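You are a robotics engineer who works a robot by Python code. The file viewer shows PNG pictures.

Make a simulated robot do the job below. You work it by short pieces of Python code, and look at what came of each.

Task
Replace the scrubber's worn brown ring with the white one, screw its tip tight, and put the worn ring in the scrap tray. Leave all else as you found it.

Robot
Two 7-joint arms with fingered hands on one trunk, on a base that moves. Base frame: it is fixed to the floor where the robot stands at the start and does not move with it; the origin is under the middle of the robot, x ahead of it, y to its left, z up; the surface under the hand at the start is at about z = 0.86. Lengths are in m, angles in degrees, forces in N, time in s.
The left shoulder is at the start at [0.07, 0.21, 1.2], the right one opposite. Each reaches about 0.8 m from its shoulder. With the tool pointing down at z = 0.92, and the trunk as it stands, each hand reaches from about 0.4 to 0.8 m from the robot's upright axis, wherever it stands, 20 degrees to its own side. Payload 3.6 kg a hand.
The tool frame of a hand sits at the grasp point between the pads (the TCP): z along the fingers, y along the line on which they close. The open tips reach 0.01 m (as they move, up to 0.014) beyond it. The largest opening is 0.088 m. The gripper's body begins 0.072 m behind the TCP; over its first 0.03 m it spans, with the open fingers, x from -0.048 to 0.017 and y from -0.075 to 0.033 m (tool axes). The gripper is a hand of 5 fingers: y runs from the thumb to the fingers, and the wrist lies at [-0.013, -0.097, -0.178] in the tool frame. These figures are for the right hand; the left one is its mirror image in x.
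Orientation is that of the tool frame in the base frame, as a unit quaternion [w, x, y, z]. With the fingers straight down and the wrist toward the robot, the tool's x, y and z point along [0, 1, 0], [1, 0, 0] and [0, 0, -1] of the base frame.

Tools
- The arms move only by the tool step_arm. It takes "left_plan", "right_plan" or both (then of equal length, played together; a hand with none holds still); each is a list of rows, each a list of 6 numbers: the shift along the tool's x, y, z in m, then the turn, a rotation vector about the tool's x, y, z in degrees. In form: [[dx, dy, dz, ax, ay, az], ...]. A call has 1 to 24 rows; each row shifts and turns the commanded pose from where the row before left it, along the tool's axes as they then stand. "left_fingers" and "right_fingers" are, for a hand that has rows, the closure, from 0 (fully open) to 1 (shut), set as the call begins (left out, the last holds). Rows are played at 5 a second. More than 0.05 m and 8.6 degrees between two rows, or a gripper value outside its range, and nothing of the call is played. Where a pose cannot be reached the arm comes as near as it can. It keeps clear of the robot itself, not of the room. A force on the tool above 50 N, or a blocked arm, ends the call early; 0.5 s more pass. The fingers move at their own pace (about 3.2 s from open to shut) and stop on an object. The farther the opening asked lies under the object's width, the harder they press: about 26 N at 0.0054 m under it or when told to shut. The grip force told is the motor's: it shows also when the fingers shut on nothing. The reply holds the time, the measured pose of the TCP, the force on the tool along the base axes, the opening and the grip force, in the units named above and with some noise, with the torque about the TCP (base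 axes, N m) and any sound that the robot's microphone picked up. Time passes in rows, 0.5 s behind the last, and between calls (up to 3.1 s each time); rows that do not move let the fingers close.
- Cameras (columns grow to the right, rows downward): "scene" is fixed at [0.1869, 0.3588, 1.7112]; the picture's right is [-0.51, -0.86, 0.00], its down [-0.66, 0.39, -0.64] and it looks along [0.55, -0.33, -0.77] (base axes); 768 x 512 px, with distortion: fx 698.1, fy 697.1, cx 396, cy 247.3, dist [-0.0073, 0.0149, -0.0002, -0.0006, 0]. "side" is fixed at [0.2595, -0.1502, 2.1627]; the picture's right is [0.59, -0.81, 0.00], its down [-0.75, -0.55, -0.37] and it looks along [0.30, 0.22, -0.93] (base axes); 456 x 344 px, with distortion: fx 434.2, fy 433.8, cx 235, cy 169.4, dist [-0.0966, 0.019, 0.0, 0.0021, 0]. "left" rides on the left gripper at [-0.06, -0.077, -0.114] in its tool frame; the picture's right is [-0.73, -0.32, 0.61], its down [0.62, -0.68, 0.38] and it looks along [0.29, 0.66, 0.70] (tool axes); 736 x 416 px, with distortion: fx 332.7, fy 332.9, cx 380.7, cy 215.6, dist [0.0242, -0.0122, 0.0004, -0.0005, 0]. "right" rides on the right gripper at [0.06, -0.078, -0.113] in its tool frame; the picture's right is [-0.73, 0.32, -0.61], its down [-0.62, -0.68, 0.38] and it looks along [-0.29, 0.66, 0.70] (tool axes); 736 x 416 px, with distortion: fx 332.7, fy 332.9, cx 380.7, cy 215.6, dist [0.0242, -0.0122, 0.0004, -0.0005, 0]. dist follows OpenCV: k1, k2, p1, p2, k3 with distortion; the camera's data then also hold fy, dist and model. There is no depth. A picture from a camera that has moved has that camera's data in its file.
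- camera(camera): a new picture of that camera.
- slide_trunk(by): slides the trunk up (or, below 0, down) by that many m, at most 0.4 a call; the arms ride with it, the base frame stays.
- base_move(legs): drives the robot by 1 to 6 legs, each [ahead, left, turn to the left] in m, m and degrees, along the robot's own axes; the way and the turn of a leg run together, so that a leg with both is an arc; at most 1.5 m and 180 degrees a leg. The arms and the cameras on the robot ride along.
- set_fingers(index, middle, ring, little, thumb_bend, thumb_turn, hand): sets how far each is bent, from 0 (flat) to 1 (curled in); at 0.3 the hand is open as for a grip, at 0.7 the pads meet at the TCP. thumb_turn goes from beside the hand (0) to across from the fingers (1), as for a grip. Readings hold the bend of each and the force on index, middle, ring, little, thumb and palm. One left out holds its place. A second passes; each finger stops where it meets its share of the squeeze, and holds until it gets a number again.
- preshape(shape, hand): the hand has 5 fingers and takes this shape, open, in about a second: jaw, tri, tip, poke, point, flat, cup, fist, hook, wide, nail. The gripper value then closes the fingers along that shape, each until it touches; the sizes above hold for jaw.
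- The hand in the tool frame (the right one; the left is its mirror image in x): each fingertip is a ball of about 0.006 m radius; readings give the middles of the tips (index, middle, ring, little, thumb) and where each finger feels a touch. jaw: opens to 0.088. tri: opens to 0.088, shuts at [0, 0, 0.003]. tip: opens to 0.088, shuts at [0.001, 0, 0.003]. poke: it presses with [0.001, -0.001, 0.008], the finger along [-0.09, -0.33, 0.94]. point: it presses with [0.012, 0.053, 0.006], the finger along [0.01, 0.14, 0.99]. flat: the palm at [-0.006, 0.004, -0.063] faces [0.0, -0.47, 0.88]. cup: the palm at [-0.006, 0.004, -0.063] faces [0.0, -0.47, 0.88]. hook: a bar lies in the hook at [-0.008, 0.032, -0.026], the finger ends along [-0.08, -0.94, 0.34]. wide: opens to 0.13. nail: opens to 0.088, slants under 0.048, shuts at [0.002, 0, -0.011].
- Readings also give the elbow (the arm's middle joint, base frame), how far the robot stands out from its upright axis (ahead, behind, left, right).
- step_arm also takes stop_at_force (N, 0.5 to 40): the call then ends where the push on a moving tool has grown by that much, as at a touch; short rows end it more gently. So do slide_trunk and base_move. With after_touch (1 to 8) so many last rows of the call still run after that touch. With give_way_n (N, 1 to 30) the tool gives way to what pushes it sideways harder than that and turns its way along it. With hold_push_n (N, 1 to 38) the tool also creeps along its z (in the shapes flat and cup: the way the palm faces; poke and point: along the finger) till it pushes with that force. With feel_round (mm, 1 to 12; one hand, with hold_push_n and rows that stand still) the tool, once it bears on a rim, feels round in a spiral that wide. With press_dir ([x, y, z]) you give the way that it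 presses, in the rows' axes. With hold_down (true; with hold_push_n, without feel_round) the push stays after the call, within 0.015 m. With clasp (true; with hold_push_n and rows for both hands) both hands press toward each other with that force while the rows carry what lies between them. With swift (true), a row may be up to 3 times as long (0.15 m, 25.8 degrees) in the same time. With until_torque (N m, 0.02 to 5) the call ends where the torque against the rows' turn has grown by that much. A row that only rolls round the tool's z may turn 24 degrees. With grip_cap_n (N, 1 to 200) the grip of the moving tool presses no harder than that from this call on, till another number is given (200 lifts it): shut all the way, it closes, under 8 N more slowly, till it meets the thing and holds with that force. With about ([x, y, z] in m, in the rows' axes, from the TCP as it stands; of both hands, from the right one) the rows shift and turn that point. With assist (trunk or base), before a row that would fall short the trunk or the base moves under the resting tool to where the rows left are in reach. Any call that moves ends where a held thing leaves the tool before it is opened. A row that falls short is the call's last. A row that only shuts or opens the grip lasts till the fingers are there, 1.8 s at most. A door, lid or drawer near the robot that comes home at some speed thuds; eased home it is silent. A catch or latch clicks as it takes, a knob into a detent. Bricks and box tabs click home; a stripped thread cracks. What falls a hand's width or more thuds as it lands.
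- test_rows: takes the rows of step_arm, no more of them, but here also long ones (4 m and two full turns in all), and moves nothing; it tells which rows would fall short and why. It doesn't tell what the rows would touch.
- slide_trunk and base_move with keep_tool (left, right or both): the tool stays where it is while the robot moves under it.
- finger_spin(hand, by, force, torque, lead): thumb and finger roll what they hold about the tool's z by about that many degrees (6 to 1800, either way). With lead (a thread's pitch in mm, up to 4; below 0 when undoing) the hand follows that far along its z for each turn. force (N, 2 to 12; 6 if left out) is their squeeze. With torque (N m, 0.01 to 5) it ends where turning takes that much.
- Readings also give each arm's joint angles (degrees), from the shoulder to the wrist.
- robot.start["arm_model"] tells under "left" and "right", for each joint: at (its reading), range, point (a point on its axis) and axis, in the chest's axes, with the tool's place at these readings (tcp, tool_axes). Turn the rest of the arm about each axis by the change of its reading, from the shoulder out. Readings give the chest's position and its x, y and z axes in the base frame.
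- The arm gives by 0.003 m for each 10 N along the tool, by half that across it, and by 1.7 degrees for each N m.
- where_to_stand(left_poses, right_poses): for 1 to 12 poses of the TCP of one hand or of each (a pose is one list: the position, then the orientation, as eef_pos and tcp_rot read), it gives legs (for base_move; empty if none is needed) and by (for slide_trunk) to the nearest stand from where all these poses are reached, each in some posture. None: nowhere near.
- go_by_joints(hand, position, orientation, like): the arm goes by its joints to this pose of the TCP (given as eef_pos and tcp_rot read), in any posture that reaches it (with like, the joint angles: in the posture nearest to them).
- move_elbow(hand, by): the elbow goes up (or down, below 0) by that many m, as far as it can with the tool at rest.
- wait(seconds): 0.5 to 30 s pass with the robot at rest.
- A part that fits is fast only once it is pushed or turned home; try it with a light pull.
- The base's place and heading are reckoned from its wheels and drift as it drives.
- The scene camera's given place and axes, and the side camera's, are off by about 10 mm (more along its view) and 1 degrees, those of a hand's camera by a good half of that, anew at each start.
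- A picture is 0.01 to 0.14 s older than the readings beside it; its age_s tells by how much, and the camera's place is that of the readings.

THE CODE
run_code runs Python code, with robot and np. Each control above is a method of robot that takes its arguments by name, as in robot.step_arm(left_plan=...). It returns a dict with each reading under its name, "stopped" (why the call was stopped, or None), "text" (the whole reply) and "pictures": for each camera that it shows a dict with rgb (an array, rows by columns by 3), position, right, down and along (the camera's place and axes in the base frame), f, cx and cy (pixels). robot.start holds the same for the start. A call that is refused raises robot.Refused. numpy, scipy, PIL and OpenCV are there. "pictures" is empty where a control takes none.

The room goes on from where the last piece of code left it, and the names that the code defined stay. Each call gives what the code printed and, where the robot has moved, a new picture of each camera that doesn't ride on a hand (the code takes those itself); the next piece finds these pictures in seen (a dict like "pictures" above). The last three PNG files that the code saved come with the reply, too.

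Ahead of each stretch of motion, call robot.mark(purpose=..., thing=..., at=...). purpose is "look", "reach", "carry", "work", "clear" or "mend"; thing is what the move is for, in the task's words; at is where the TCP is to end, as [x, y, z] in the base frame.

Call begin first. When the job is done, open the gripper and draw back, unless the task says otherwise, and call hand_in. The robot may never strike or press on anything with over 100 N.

Request:
begin()

```text
The code runs in /workdir/runs/start0.
clock: 0.0
left_eef_pos: [0.4814, 0.3434, 1.2233]
left_tcp_rot: [0.0, 0.708, 0.707, 0.0]
left_wrist_force: [-0.9, 0.2, 0.3]
left_ft_torque: [0.01, 0.02, 0.01]
left_gripper_width: 0.0877
left_grasp_force: 0.1
left_shape: jaw
left_bend: [0.3, 0.3, 0.3, 0.3, 0.3, 0.97]
left_finger forces: [0.0, 0.1, 0.0, 0.1, 0.1, 0.1]
left_fingertips: [[-0.005, 0.0491, 0.0023], [0.0089, 0.0501, 0.0024], [0.0228, 0.0497, 0.0002], [0.0357, 0.0483, -0.0159], [0.0005, -0.0503, 0.0015]]
left_joint angles: [141.4, 72.7, -111.8, 108.2, 91.5, -81.0, 34.6]
left_elbow: [0.1513, 0.4939, 1.2847]
right_eef_pos: [0.5537, -0.1293, 1.2921]
right_tcp_rot: [0.0, 0.708, 0.706, 0.0]
right_wrist_force: [-0.3, -0.1, -0.3]
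right_ft_torque: [-0.01, 0.01, 0.02]
right_gripper_width: 0.0877
right_grasp_force: 0.1
right_shape: jaw
right_bend: [0.3, 0.3, 0.3, 0.3, 0.3, 0.97]
right_finger forces: [0.1, 0.0, 0.0, 0.1, 0.1, 0.0]
right_fingertips: [[0.0049, 0.0488, 0.0015], [-0.0086, 0.0503, 0.0044], [-0.0226, 0.0495, 0.0003], [-0.0363, 0.0481, -0.0166], [-0.0003, -0.0507, 0.0011]]
right_joint angles: [134.5, 33.0, -103.6, 86.8, 96.8, -80.9, 52.5]
right_elbow: [0.2668, -0.3513, 1.3863]
trunk travel left (down, up): [-0.736, 0.204]
robot x, y, heading: [0.0032, -0.0023, 0.0]
stands out: [0.618, 0.267, 0.565, 0.425]
chest position: [0.0019, 0.001, 1.2009]
chest axes: [[1.0, 0.0, -0.0025], [0.0, 1.0, -0.0008], [0.0025, 0.0008, 1.0]]
at 0 s; pictures: scene, side
```

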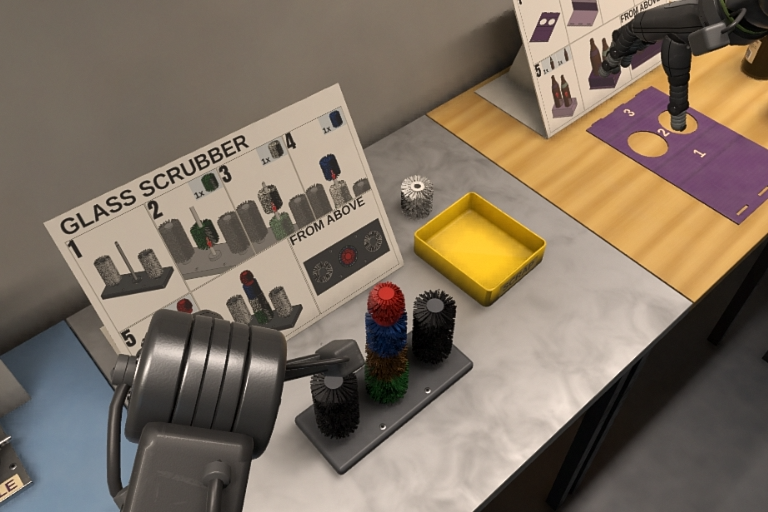

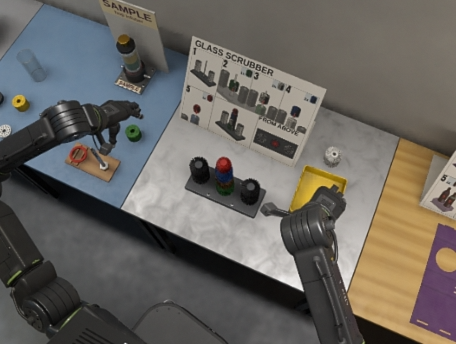

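```python
from PIL import Image
import cv2
print(robot.start.keys())
print(robot.start["arm_model"])
P = dict(robot.start["pictures"])
for k,v in P.items():
    print(k, {a:b for a,b in v.items() if a!='rgb'})
def crop(p, box, s, name):
    im = Image.fromarray(p['rgb']).crop(box)
    im = im.resize((int(im.width*s), int(im.height*s)), Image.LANCZOS)
    im.save(name)
crop(P['scene'], (30,70,420,380), 3.5, 'a.png')
for h in ['left','right']:
    r = robot.camera(camera=h)
    P[h] = r['pictures'][h]
    print(h, {a:b for a,b in P[h].items() if a!='rgb'})
    crop(P[h], (0,0,736,416), 2, h+'.png')
```

```text
dict_keys(['stopped', 'text', 'clock', 'left_eef_pos', 'left_tcp_rot', 'left_wrist_force', 'left_ft_torque', 'left_gripper_width', 'left_grasp_force', 'left_shape', 'left_bend', 'left_finger forces', 'left_fingertips', 'left_joint angles', 'left_elbow', 'right_eef_pos', 'right_tcp_rot', 'right_wrist_force', 'right_ft_torque', 'right_gripper_width', 'right_grasp_force', 'right_shape', 'right_bend', 'right_finger forces', 'right_fingertips', 'right_joint angles', 'right_elbow', 'trunk travel left (down, up)', 'robot x, y, heading', 'stands out', 'chest position', 'chest axes', 'pictures', 'arm_model'])
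{'left': {'at': [141.38, 72.65, -111.76, 108.16, 91.48, -81.01, 34.61], 'range': [[-66.0, 170.0], [-23.0, 147.0], [-147.0, 147.0], [2.0, 144.0], [-164.0, 164.0], [-81.0, 81.0], [-172.0, 172.0]], 'point': [[0.067, 0.1414, 0.0004], [0.067, 0.2093, 0.0005], [0.0841, 0.2971, 0.022], [0.1484, 0.494, 0.0858], [0.2304, 0.4656, 0.1307], [0.3773, 0.3545, 0.2033], [0.4106, 0.3546, 0.1596]], 'axis': [[0.0, -1.0, -0.0008], [-0.7828, -0.0005, 0.6223], [-0.1856, -0.9543, -0.2342], [0.5068, 0.1113, -0.8549], [-0.7421, 0.5609, -0.3669], [-0.4516, -0.823, -0.3446], [-0.6052, -0.0012, 0.7961]], 'slides': [False, False, False, False, False, False, False], 'tcp': [0.475, 0.3422, 0.0259], 'tool_axes': [[-0.0006, 1.0, 0.001], [1.0, 0.0006, 0.0042], [0.0042, 0.001, -1.0]]}, 'right': {'at': [134.47, 33.04, -103.6, 86.81, 96.77, -80.89, 52.55], 'range': [[-66.0, 170.0], [-23.0, 147.0], [-147.0, 147.0], [2.0, 144.0], [-164.0, 164.0], [-81.0, 81.0], [-172.0, 172.0]], 'point': [[0.067, -0.1433, 0.0002], [0.067, -0.2113, 0.0001], [0.1219, -0.2615, 0.0543], [0.2659, -0.355, 0.1866], [0.3359, -0.2992, 0.2255], [0.4497, -0.1441, 0.2726], [0.483, -0.1441, 0.2288]], 'axis': [[0.0, -1.0, -0.0008], [0.7023, 0.0006, -0.7119], [0.5968, -0.5457, 0.5883], [-0.5913, 0.1964, 0.7821], [0.5748, 0.783, 0.2379], [0.6314, -0.6093, 0.4796], [0.6049, 0.0001, -0.7963]], 'slides': [False, False, False, False, False, False, False], 'tcp': [0.5473, -0.1315, 0.0952], 'tool_axes': [[0.0012, 1.0, 0.001], [1.0, -0.0012, 0.0039], [0.0039, 0.001, -1.0]]}}
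scene {'position': array([0.1869, 0.3588, 1.7112]), 'right': array([-0.5122, -0.8589,  0.    ]), 'down': array([-0.6597,  0.3934, -0.6403]), 'along': array([ 0.55  , -0.3279, -0.7681]), 'f': 698.1, 'cx': 396.0, 'cy': 247.3, 'fy': 697.1, 'dist': array([-0.0073,  0.0149, -0.0002, -0.0006,  0.    ]), 'model': 'radial', 'age_s': 0.063}
right {'position': array([ 0.4755, -0.0698,  1.4058]), 'right': array([ 0.3227, -0.7263,  0.6069]), 'down': array([-0.682 , -0.6231, -0.383 ]), 'along': array([ 0.6563, -0.2904, -0.6963]), 'f': 332.7, 'cx': 380.7, 'cy': 215.6, 'fy': 332.9, 'dist': array([ 0.0242, -0.0122,  0.0004, -0.0005,  0.    ]), 'model': 'radial', 'age_s': 0.042}
left {'position': array([0.4022, 0.2852, 1.3363]), 'right': array([-0.3223, -0.7274, -0.6058]), 'down': array([-0.6831,  0.6217, -0.3831]), 'along': array([ 0.6553,  0.2904, -0.6973]), 'f': 332.7, 'cx': 380.7, 'cy': 215.6, 'fy': 332.9, 'dist': array([ 0.0242, -0.0122,  0.0004, -0.0005,  0.    ]), 'model': 'radial', 'age_s': 0.027}
side {'position': array([ 0.2595, -0.1502,  2.1627]), 'right': array([ 0.5877, -0.8091,  0.    ]), 'down': array([-0.7527, -0.5468, -0.3666]), 'along': array([ 0.2966,  0.2155, -0.9304]), 'f': 434.2, 'cx': 235.0, 'cy': 169.4, 'fy': 433.8, 'dist': array([-0.0966,  0.019 ,  0.    ,  0.0021,  0.    ]), 'model': 'radial', 'age_s': 0.09}
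left {'position': array([0.4022, 0.2852, 1.3363]), 'right': array([-0.3223, -0.7274, -0.6058]), 'down': array([-0.6831,  0.6217, -0.3831]), 'along': array([ 0.6553,  0.2904, -0.6973]), 'f': 332.7, 'cx': 380.7, 'cy': 215.6, 'fy': 332.9, 'dist': array([ 0.0242, -0.0122,  0.0004, -0.0005,  0.    ]), 'model': 'radial', 'age_s': 0.027}
right {'position': array([ 0.4755, -0.0698,  1.4058]), 'right': array([ 0.3227, -0.7263,  0.6069]), 'down': array([-0.682 , -0.6231, -0.383 ]), 'along': array([ 0.6563, -0.2904, -0.6963]), 'f': 332.7, 'cx': 380.7, 'cy': 215.6, 'fy': 332.9, 'dist': array([ 0.0242, -0.0122,  0.0004, -0.0005,  0.    ]), 'model': 'radial', 'age_s': 0.042}
at 0 s; pictures: a.png, left.png, right.png
```

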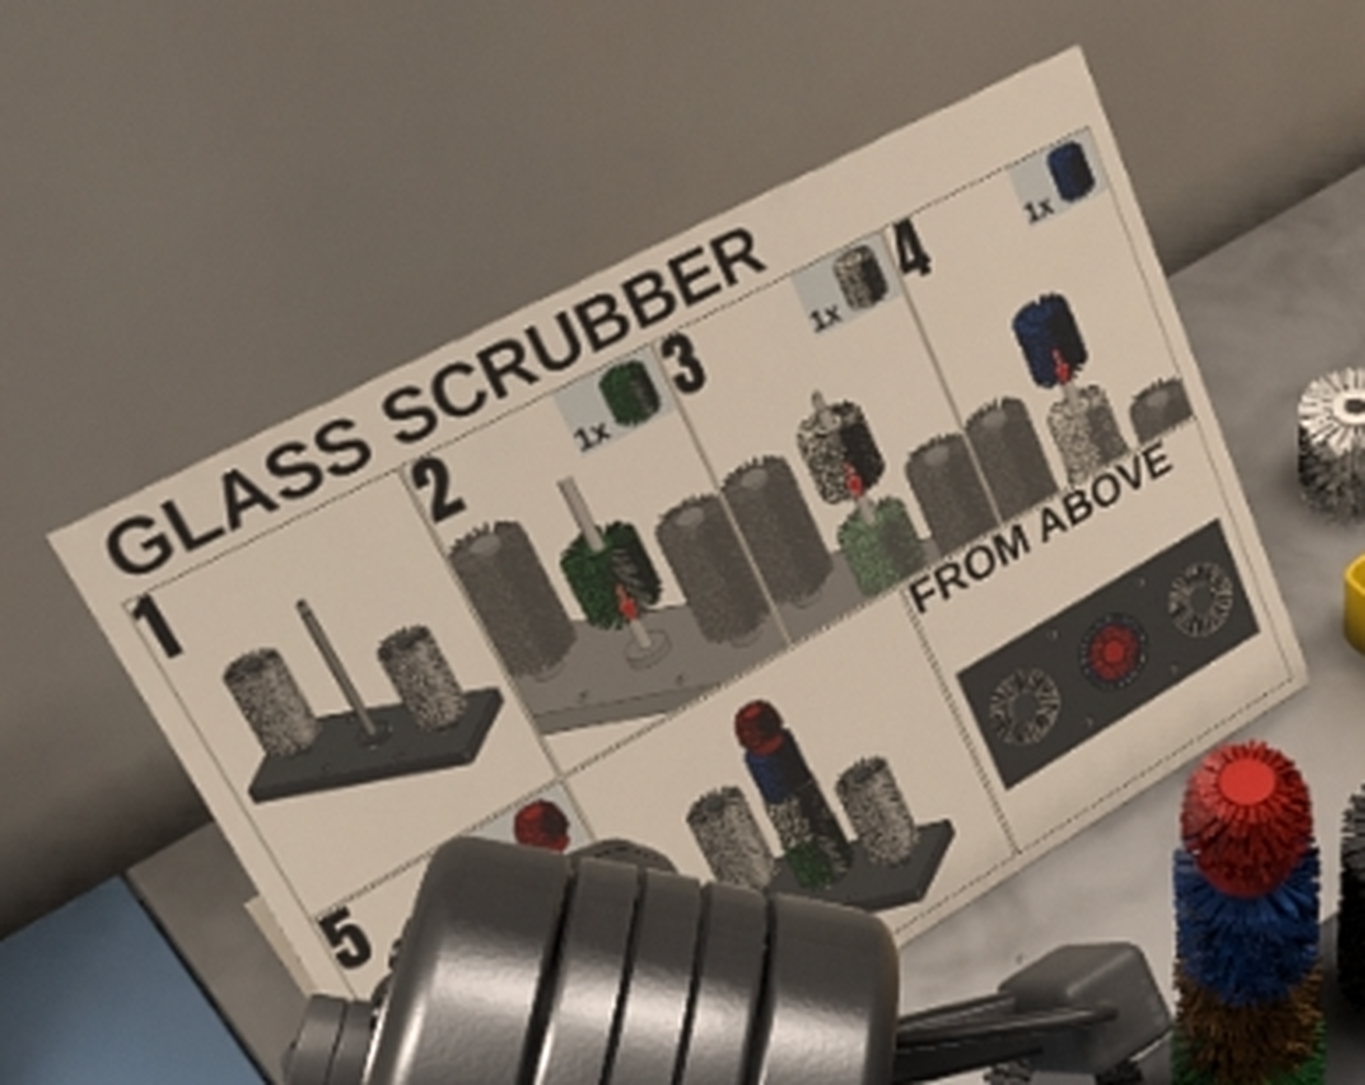

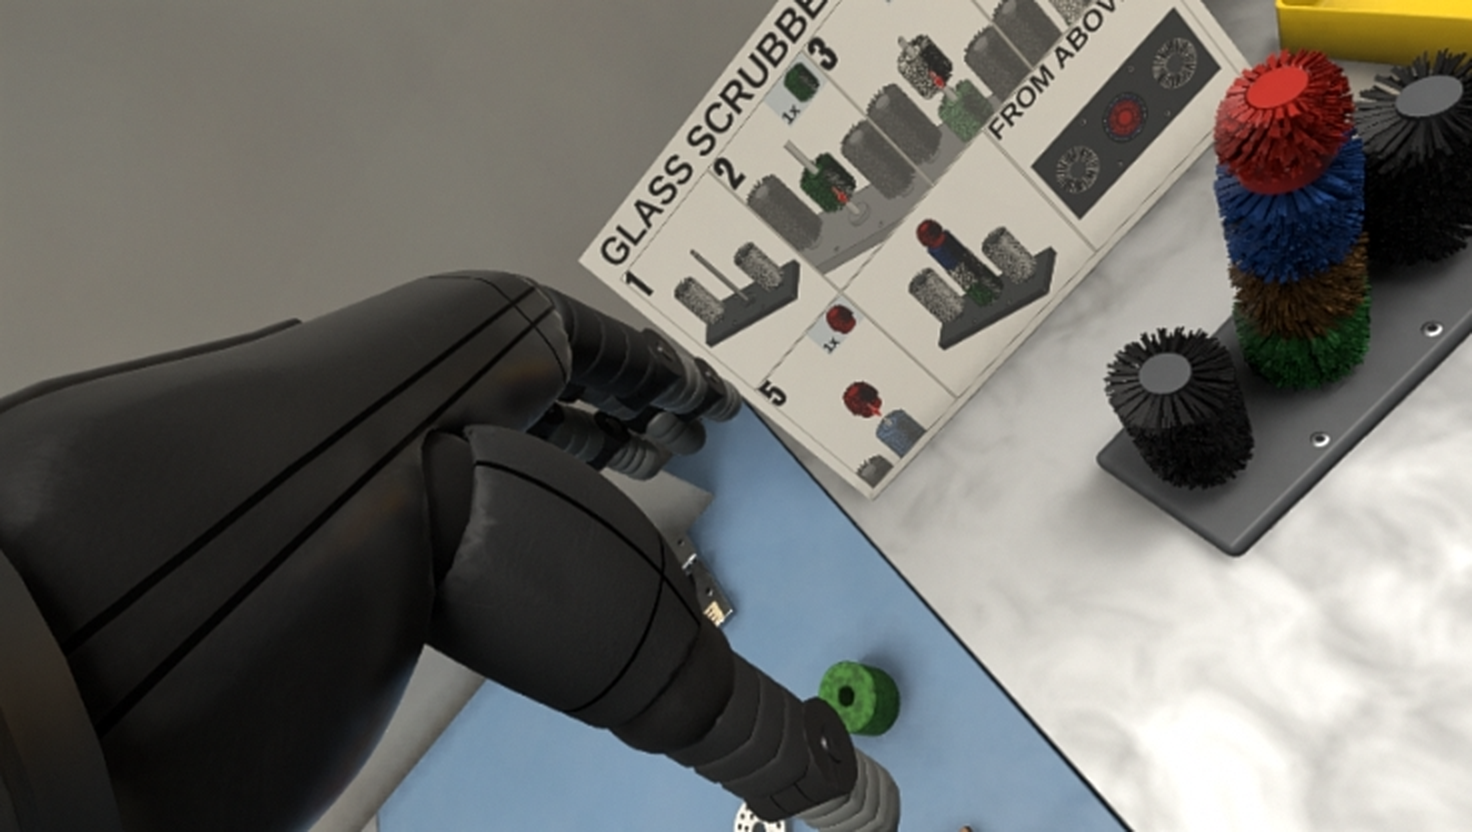

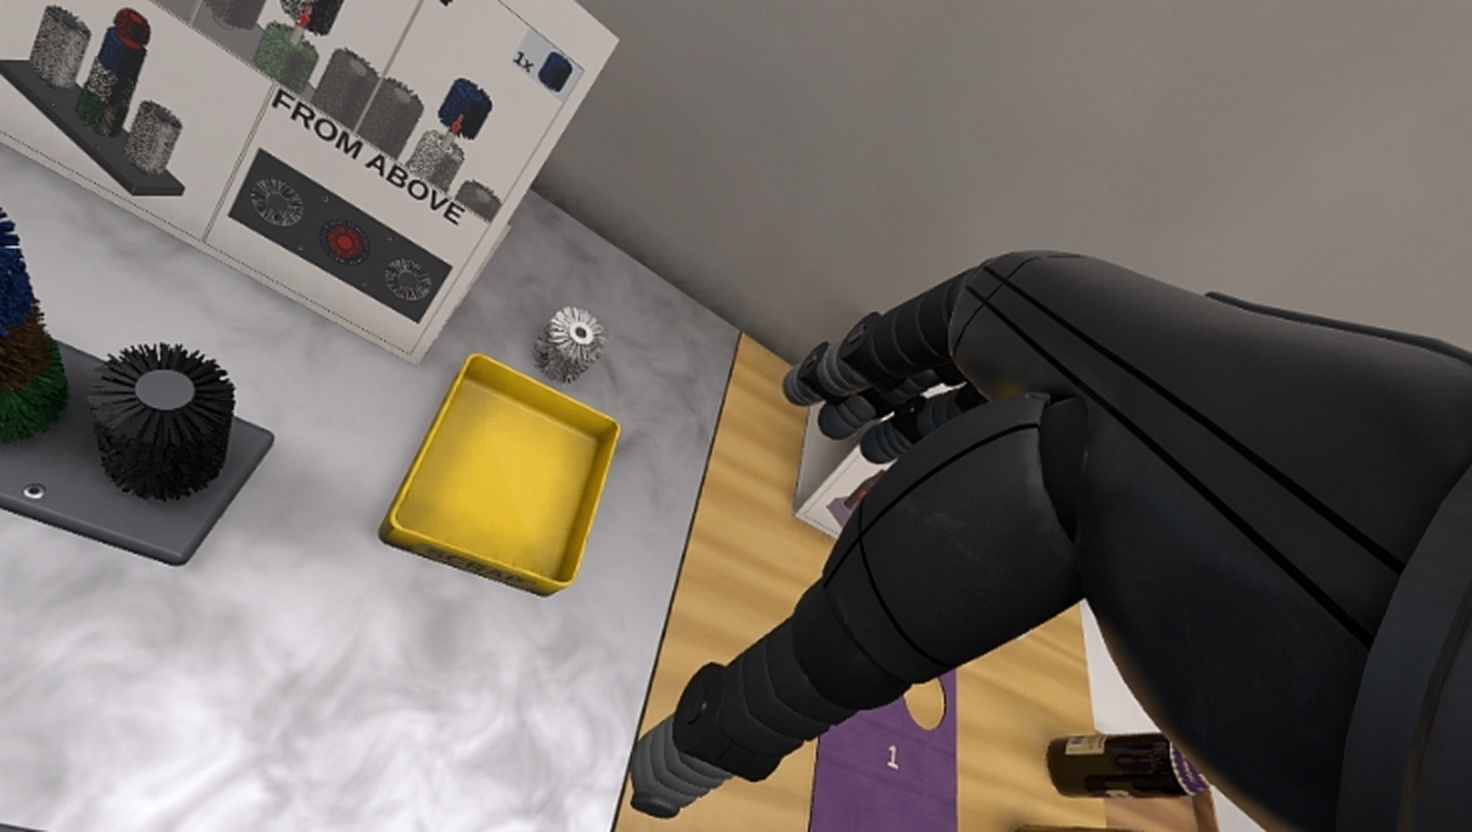

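```python
from PIL import ImageDraw
def gcrop(p, box, s, name=None, step=10, marks=None):
    im = Image.fromarray(p['rgb']).crop(box)
    im = im.resize((int(im.width*s), int(im.height*s)), Image.BICUBIC)
    d = ImageDraw.Draw(im)
    x0,y0,x1,y1 = box
    for x in range((x0//step+1)*step, x1, step):
        X=(x-x0+0.5)*s
        d.line([(X,0),(X,8)], fill=(0,255,255)); d.text((X+2,8), str(x), fill=(0,255,255))
    for y in range((y0//step+1)*step, y1, step):
        Y=(y-y0+0.5)*s
        d.line([(0,Y),(8,Y)], fill=(0,255,255)); d.text((10,Y-5), str(y), fill=(0,255,255))
    if marks is not None:
        for m in marks:
            X=(m[0]-x0+0.5)*s; Y=(m[1]-y0+0.5)*s
            d.ellipse([X-1.5,Y-1.5,X+1.5,Y+1.5], fill=(0,255,0) if len(m)<3 else m[2])
    if name: im.save(name)
    return im
gcrop(P['scene'], (280,260,490,490), 5, 'a.png')
gcrop(P['scene'], (380,150,570,320), 6, 'b.png')
gcrop(P['side'], (170,130,360,230), 7, 'c.png')
```

```text
at 0 s; pictures: a.png, b.png, c.png
```

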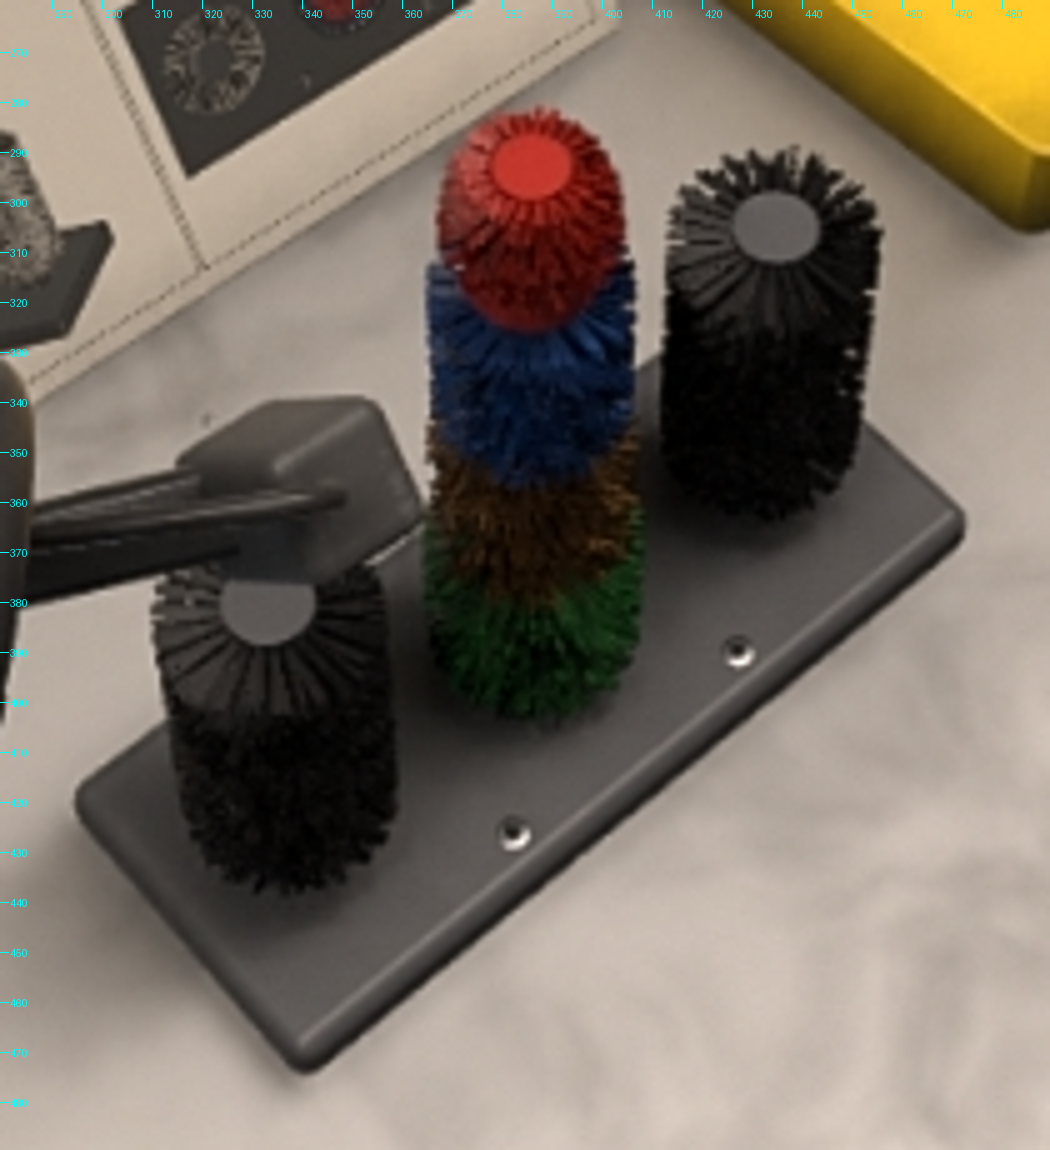

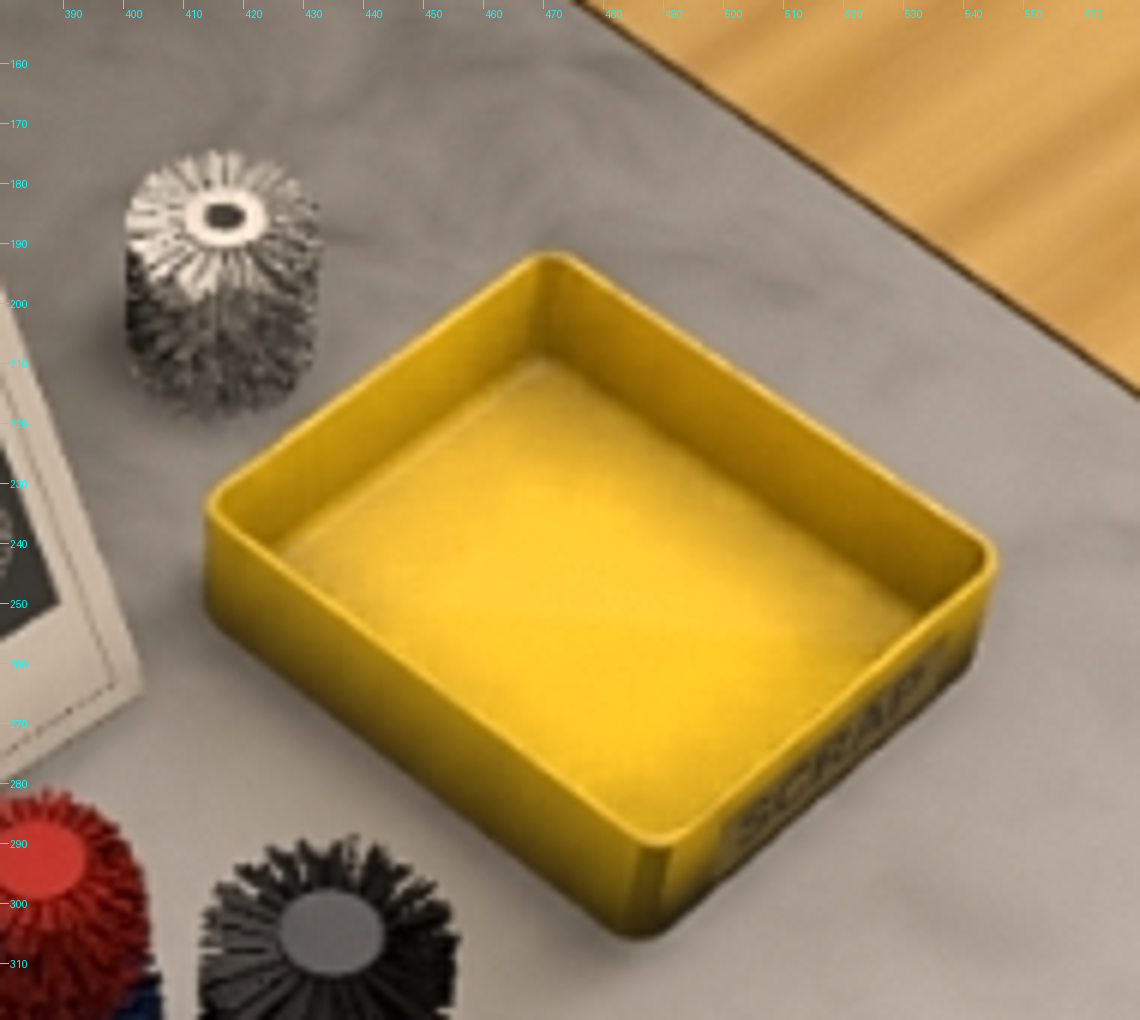

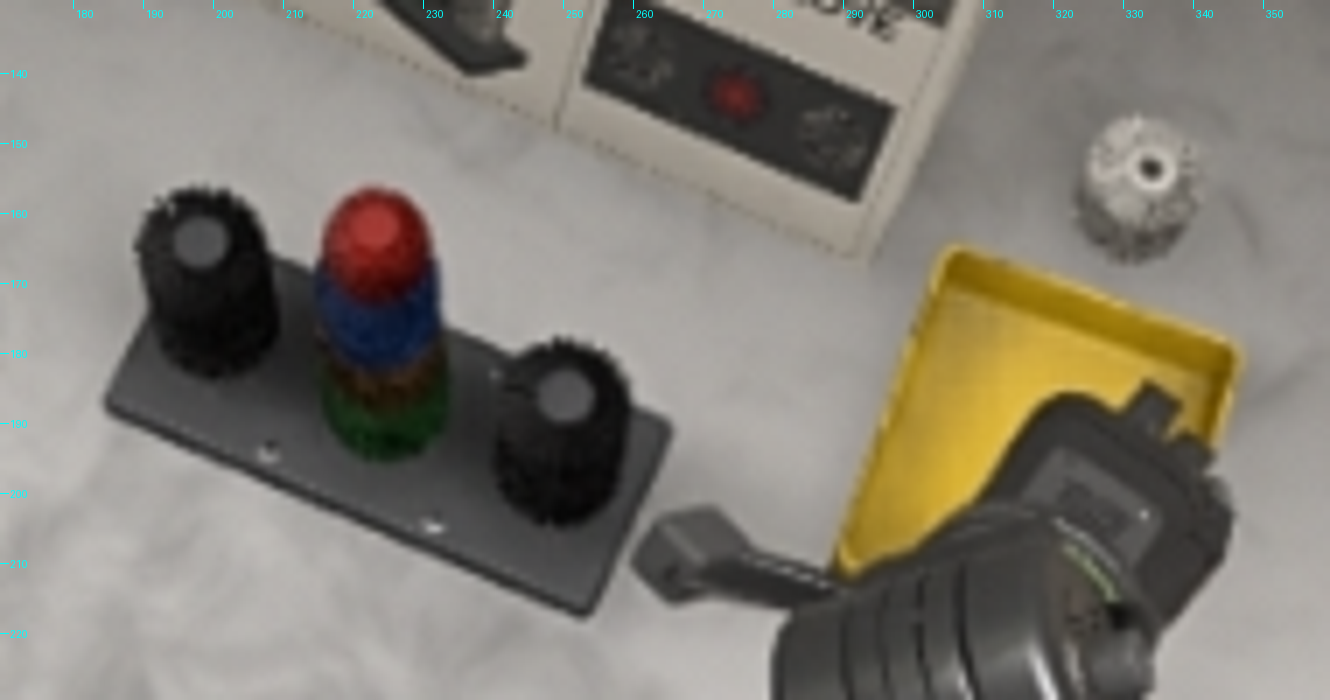

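```python
gcrop(P['left'], (530,0,736,290), 4, 'a.png')
gcrop(P['right'], (0,90,160,300), 5, 'b.png')
gcrop(P['right'], (180,140,330,310), 6, 'c.png')
```

```text
at 0 s; pictures: a.png, b.png, c.png
```

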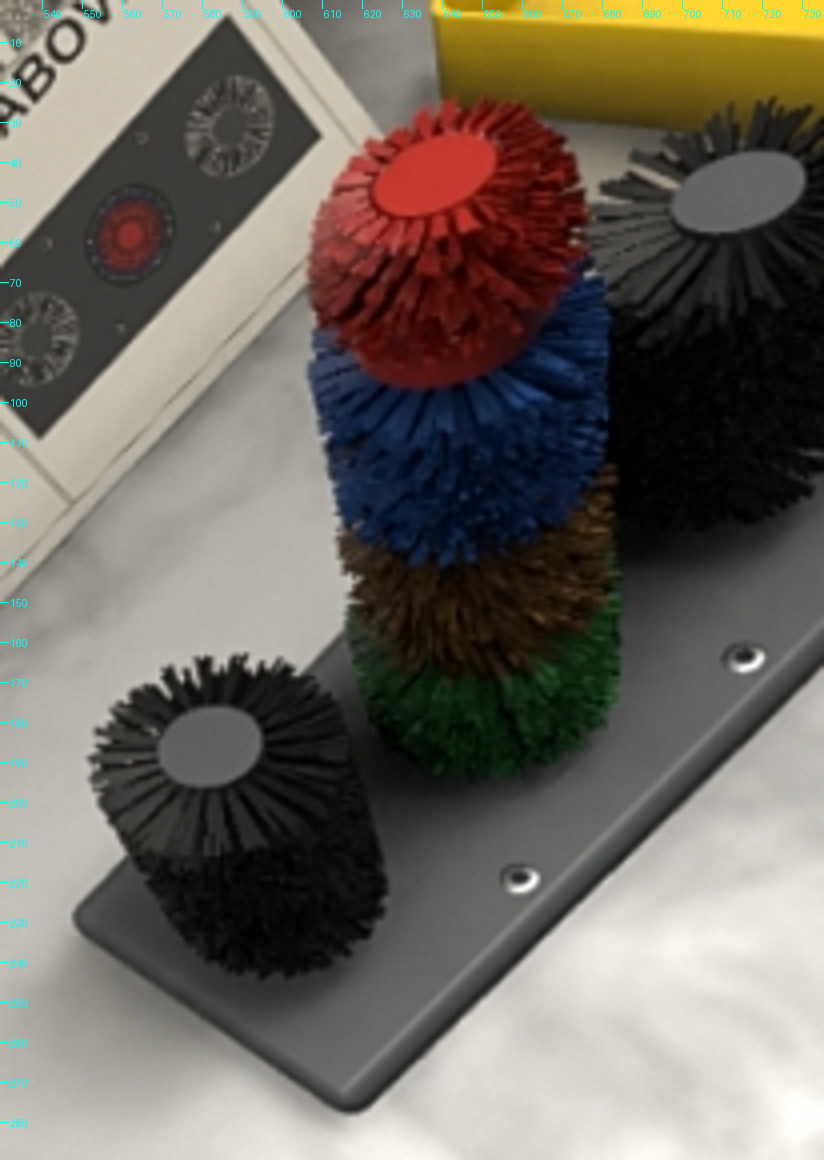

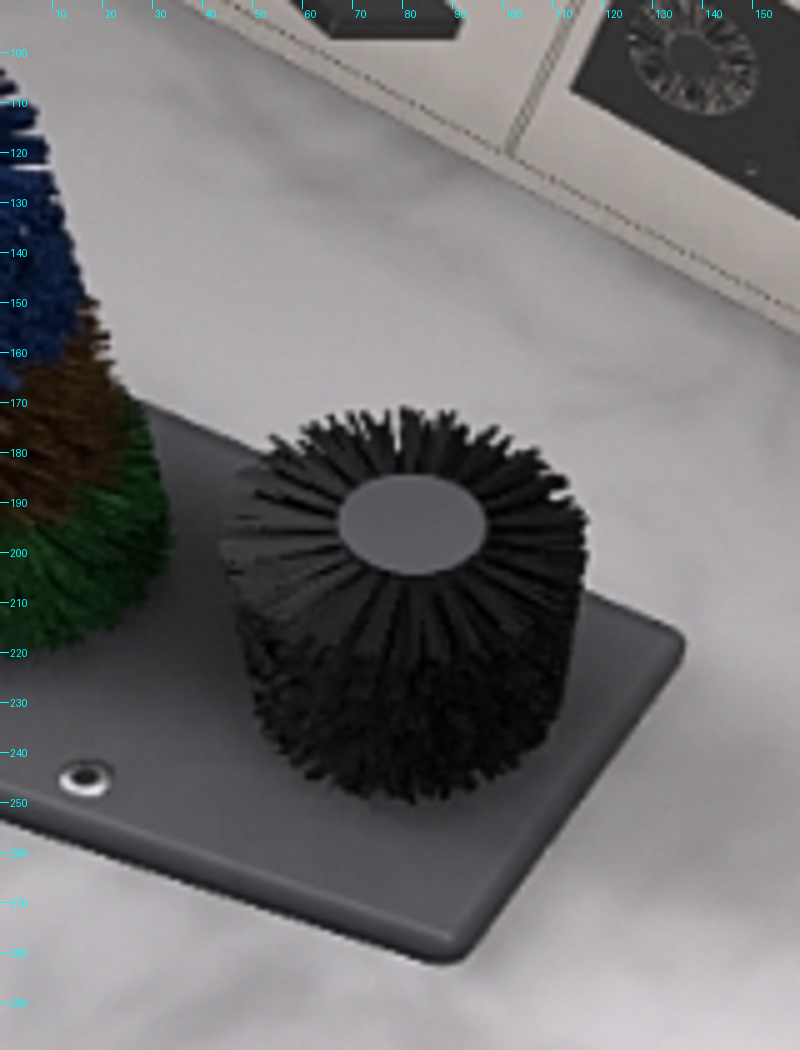

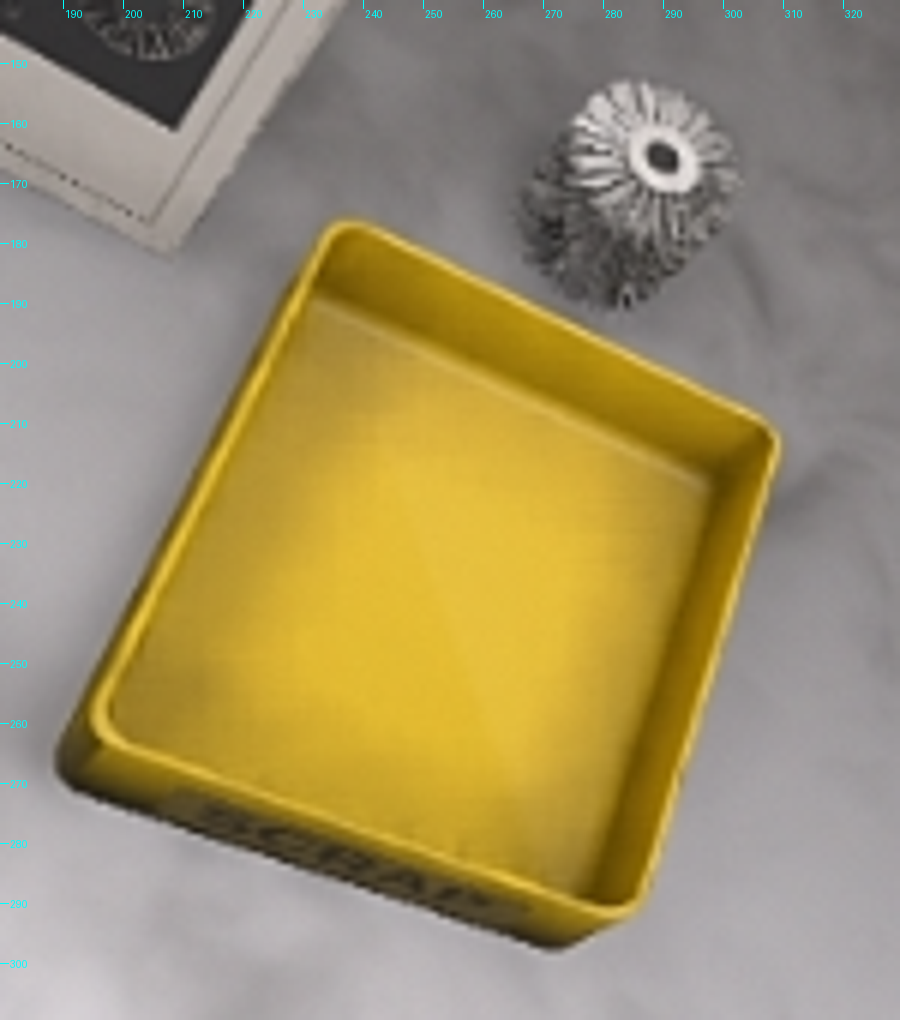

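```python
gcrop(P['scene'], (270,70,450,330), 4.5, 'a.png')
gcrop(P['side'], (110,25,410,175), 5, 'b.png')
gcrop(P['right'], (90,0,390,200), 5, 'c.png')
```

```text
at 0 s; pictures: a.png, b.png, c.png
```

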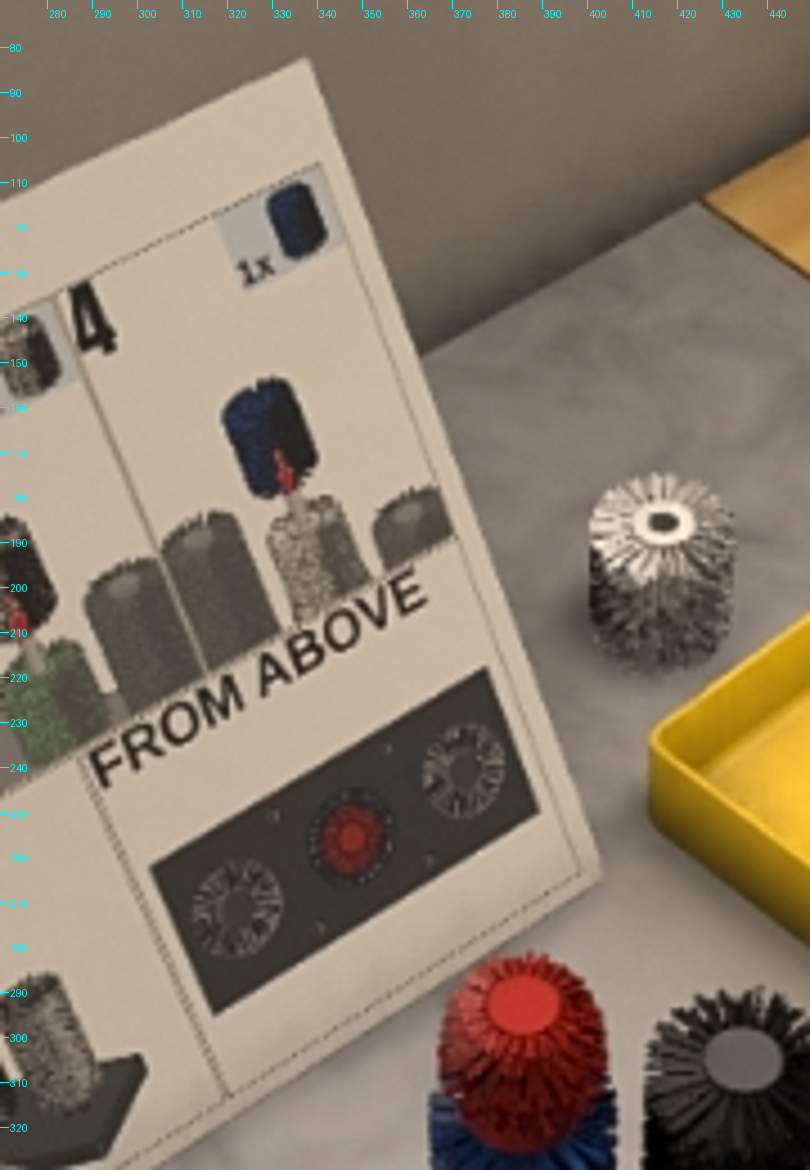

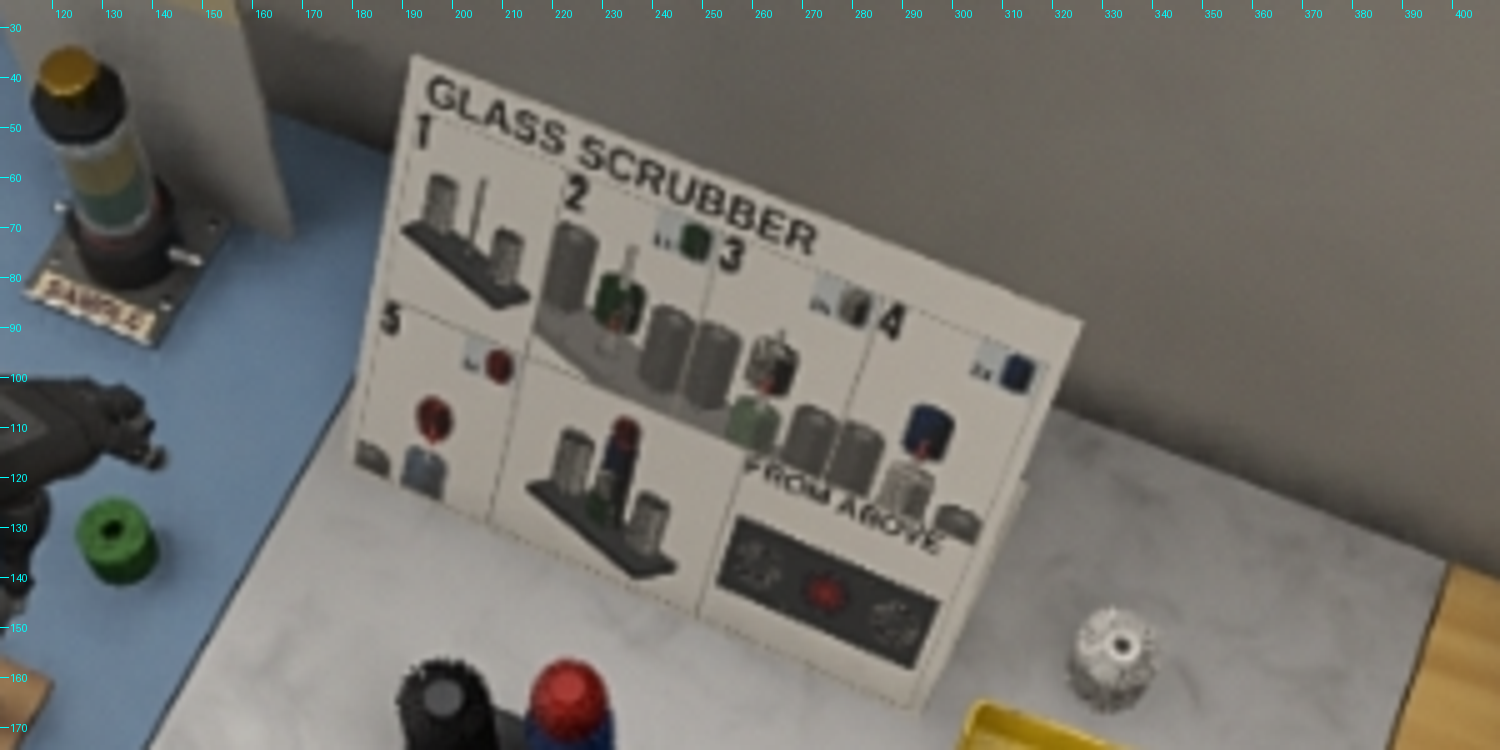

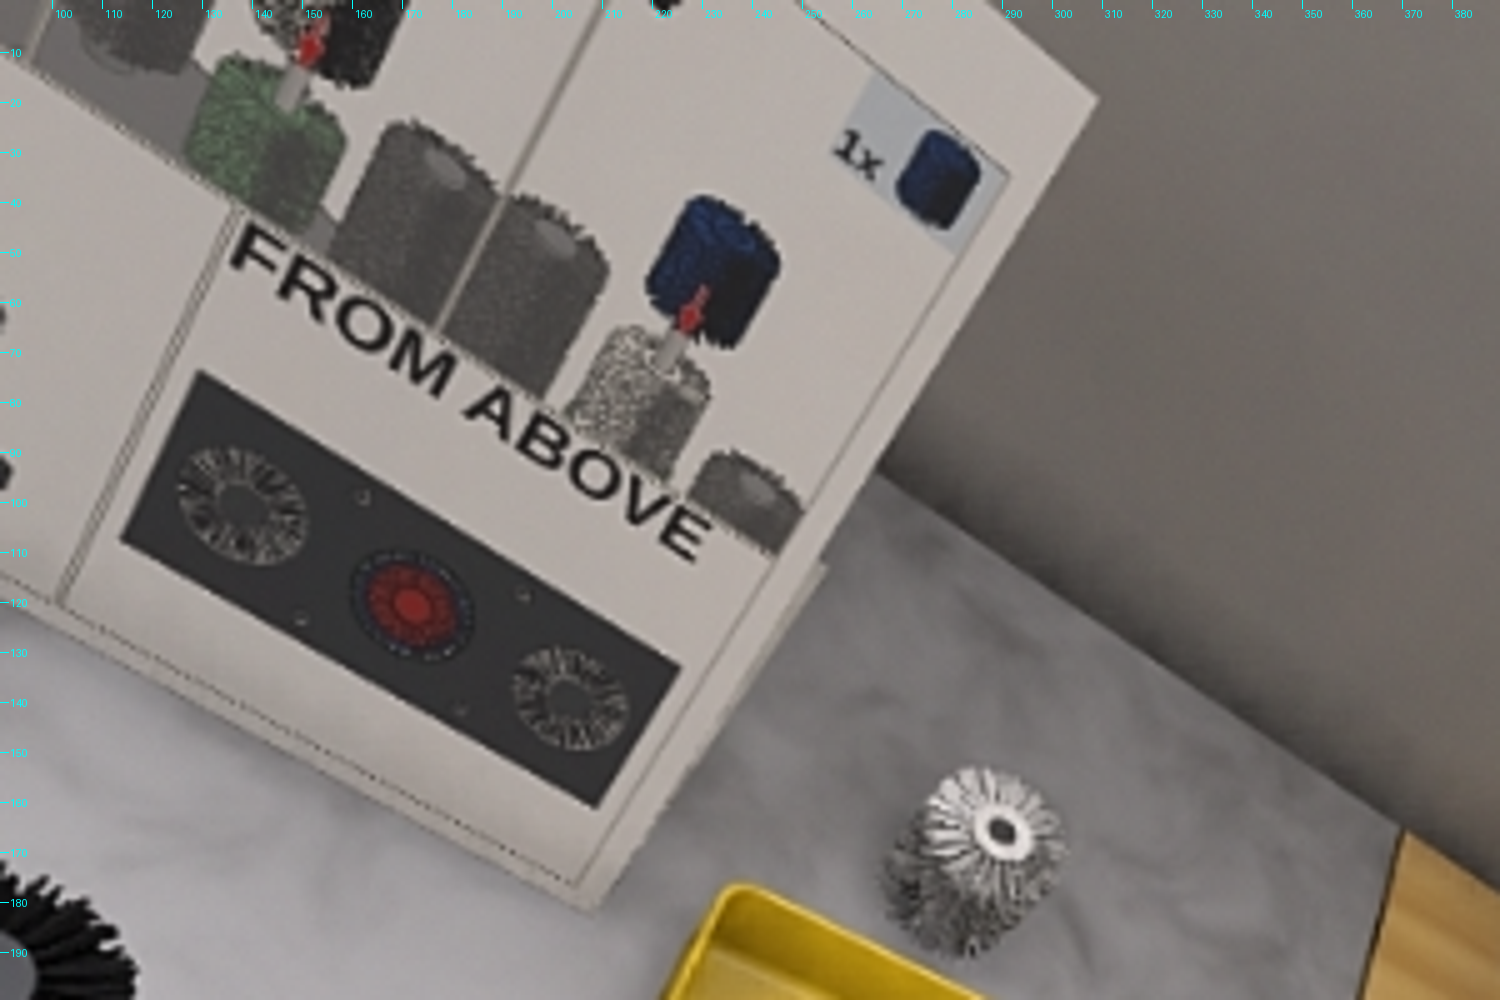

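```python
gcrop(P['left'], (280,0,560,260), 5, 'a.png')
gcrop(P['scene'], (30,190,200,340), 6, 'b.png')
gcrop(P['left'], (380,300,480,400), 6, 'c.png')
```

```text
at 0 s; pictures: a.png, b.png, c.png
```

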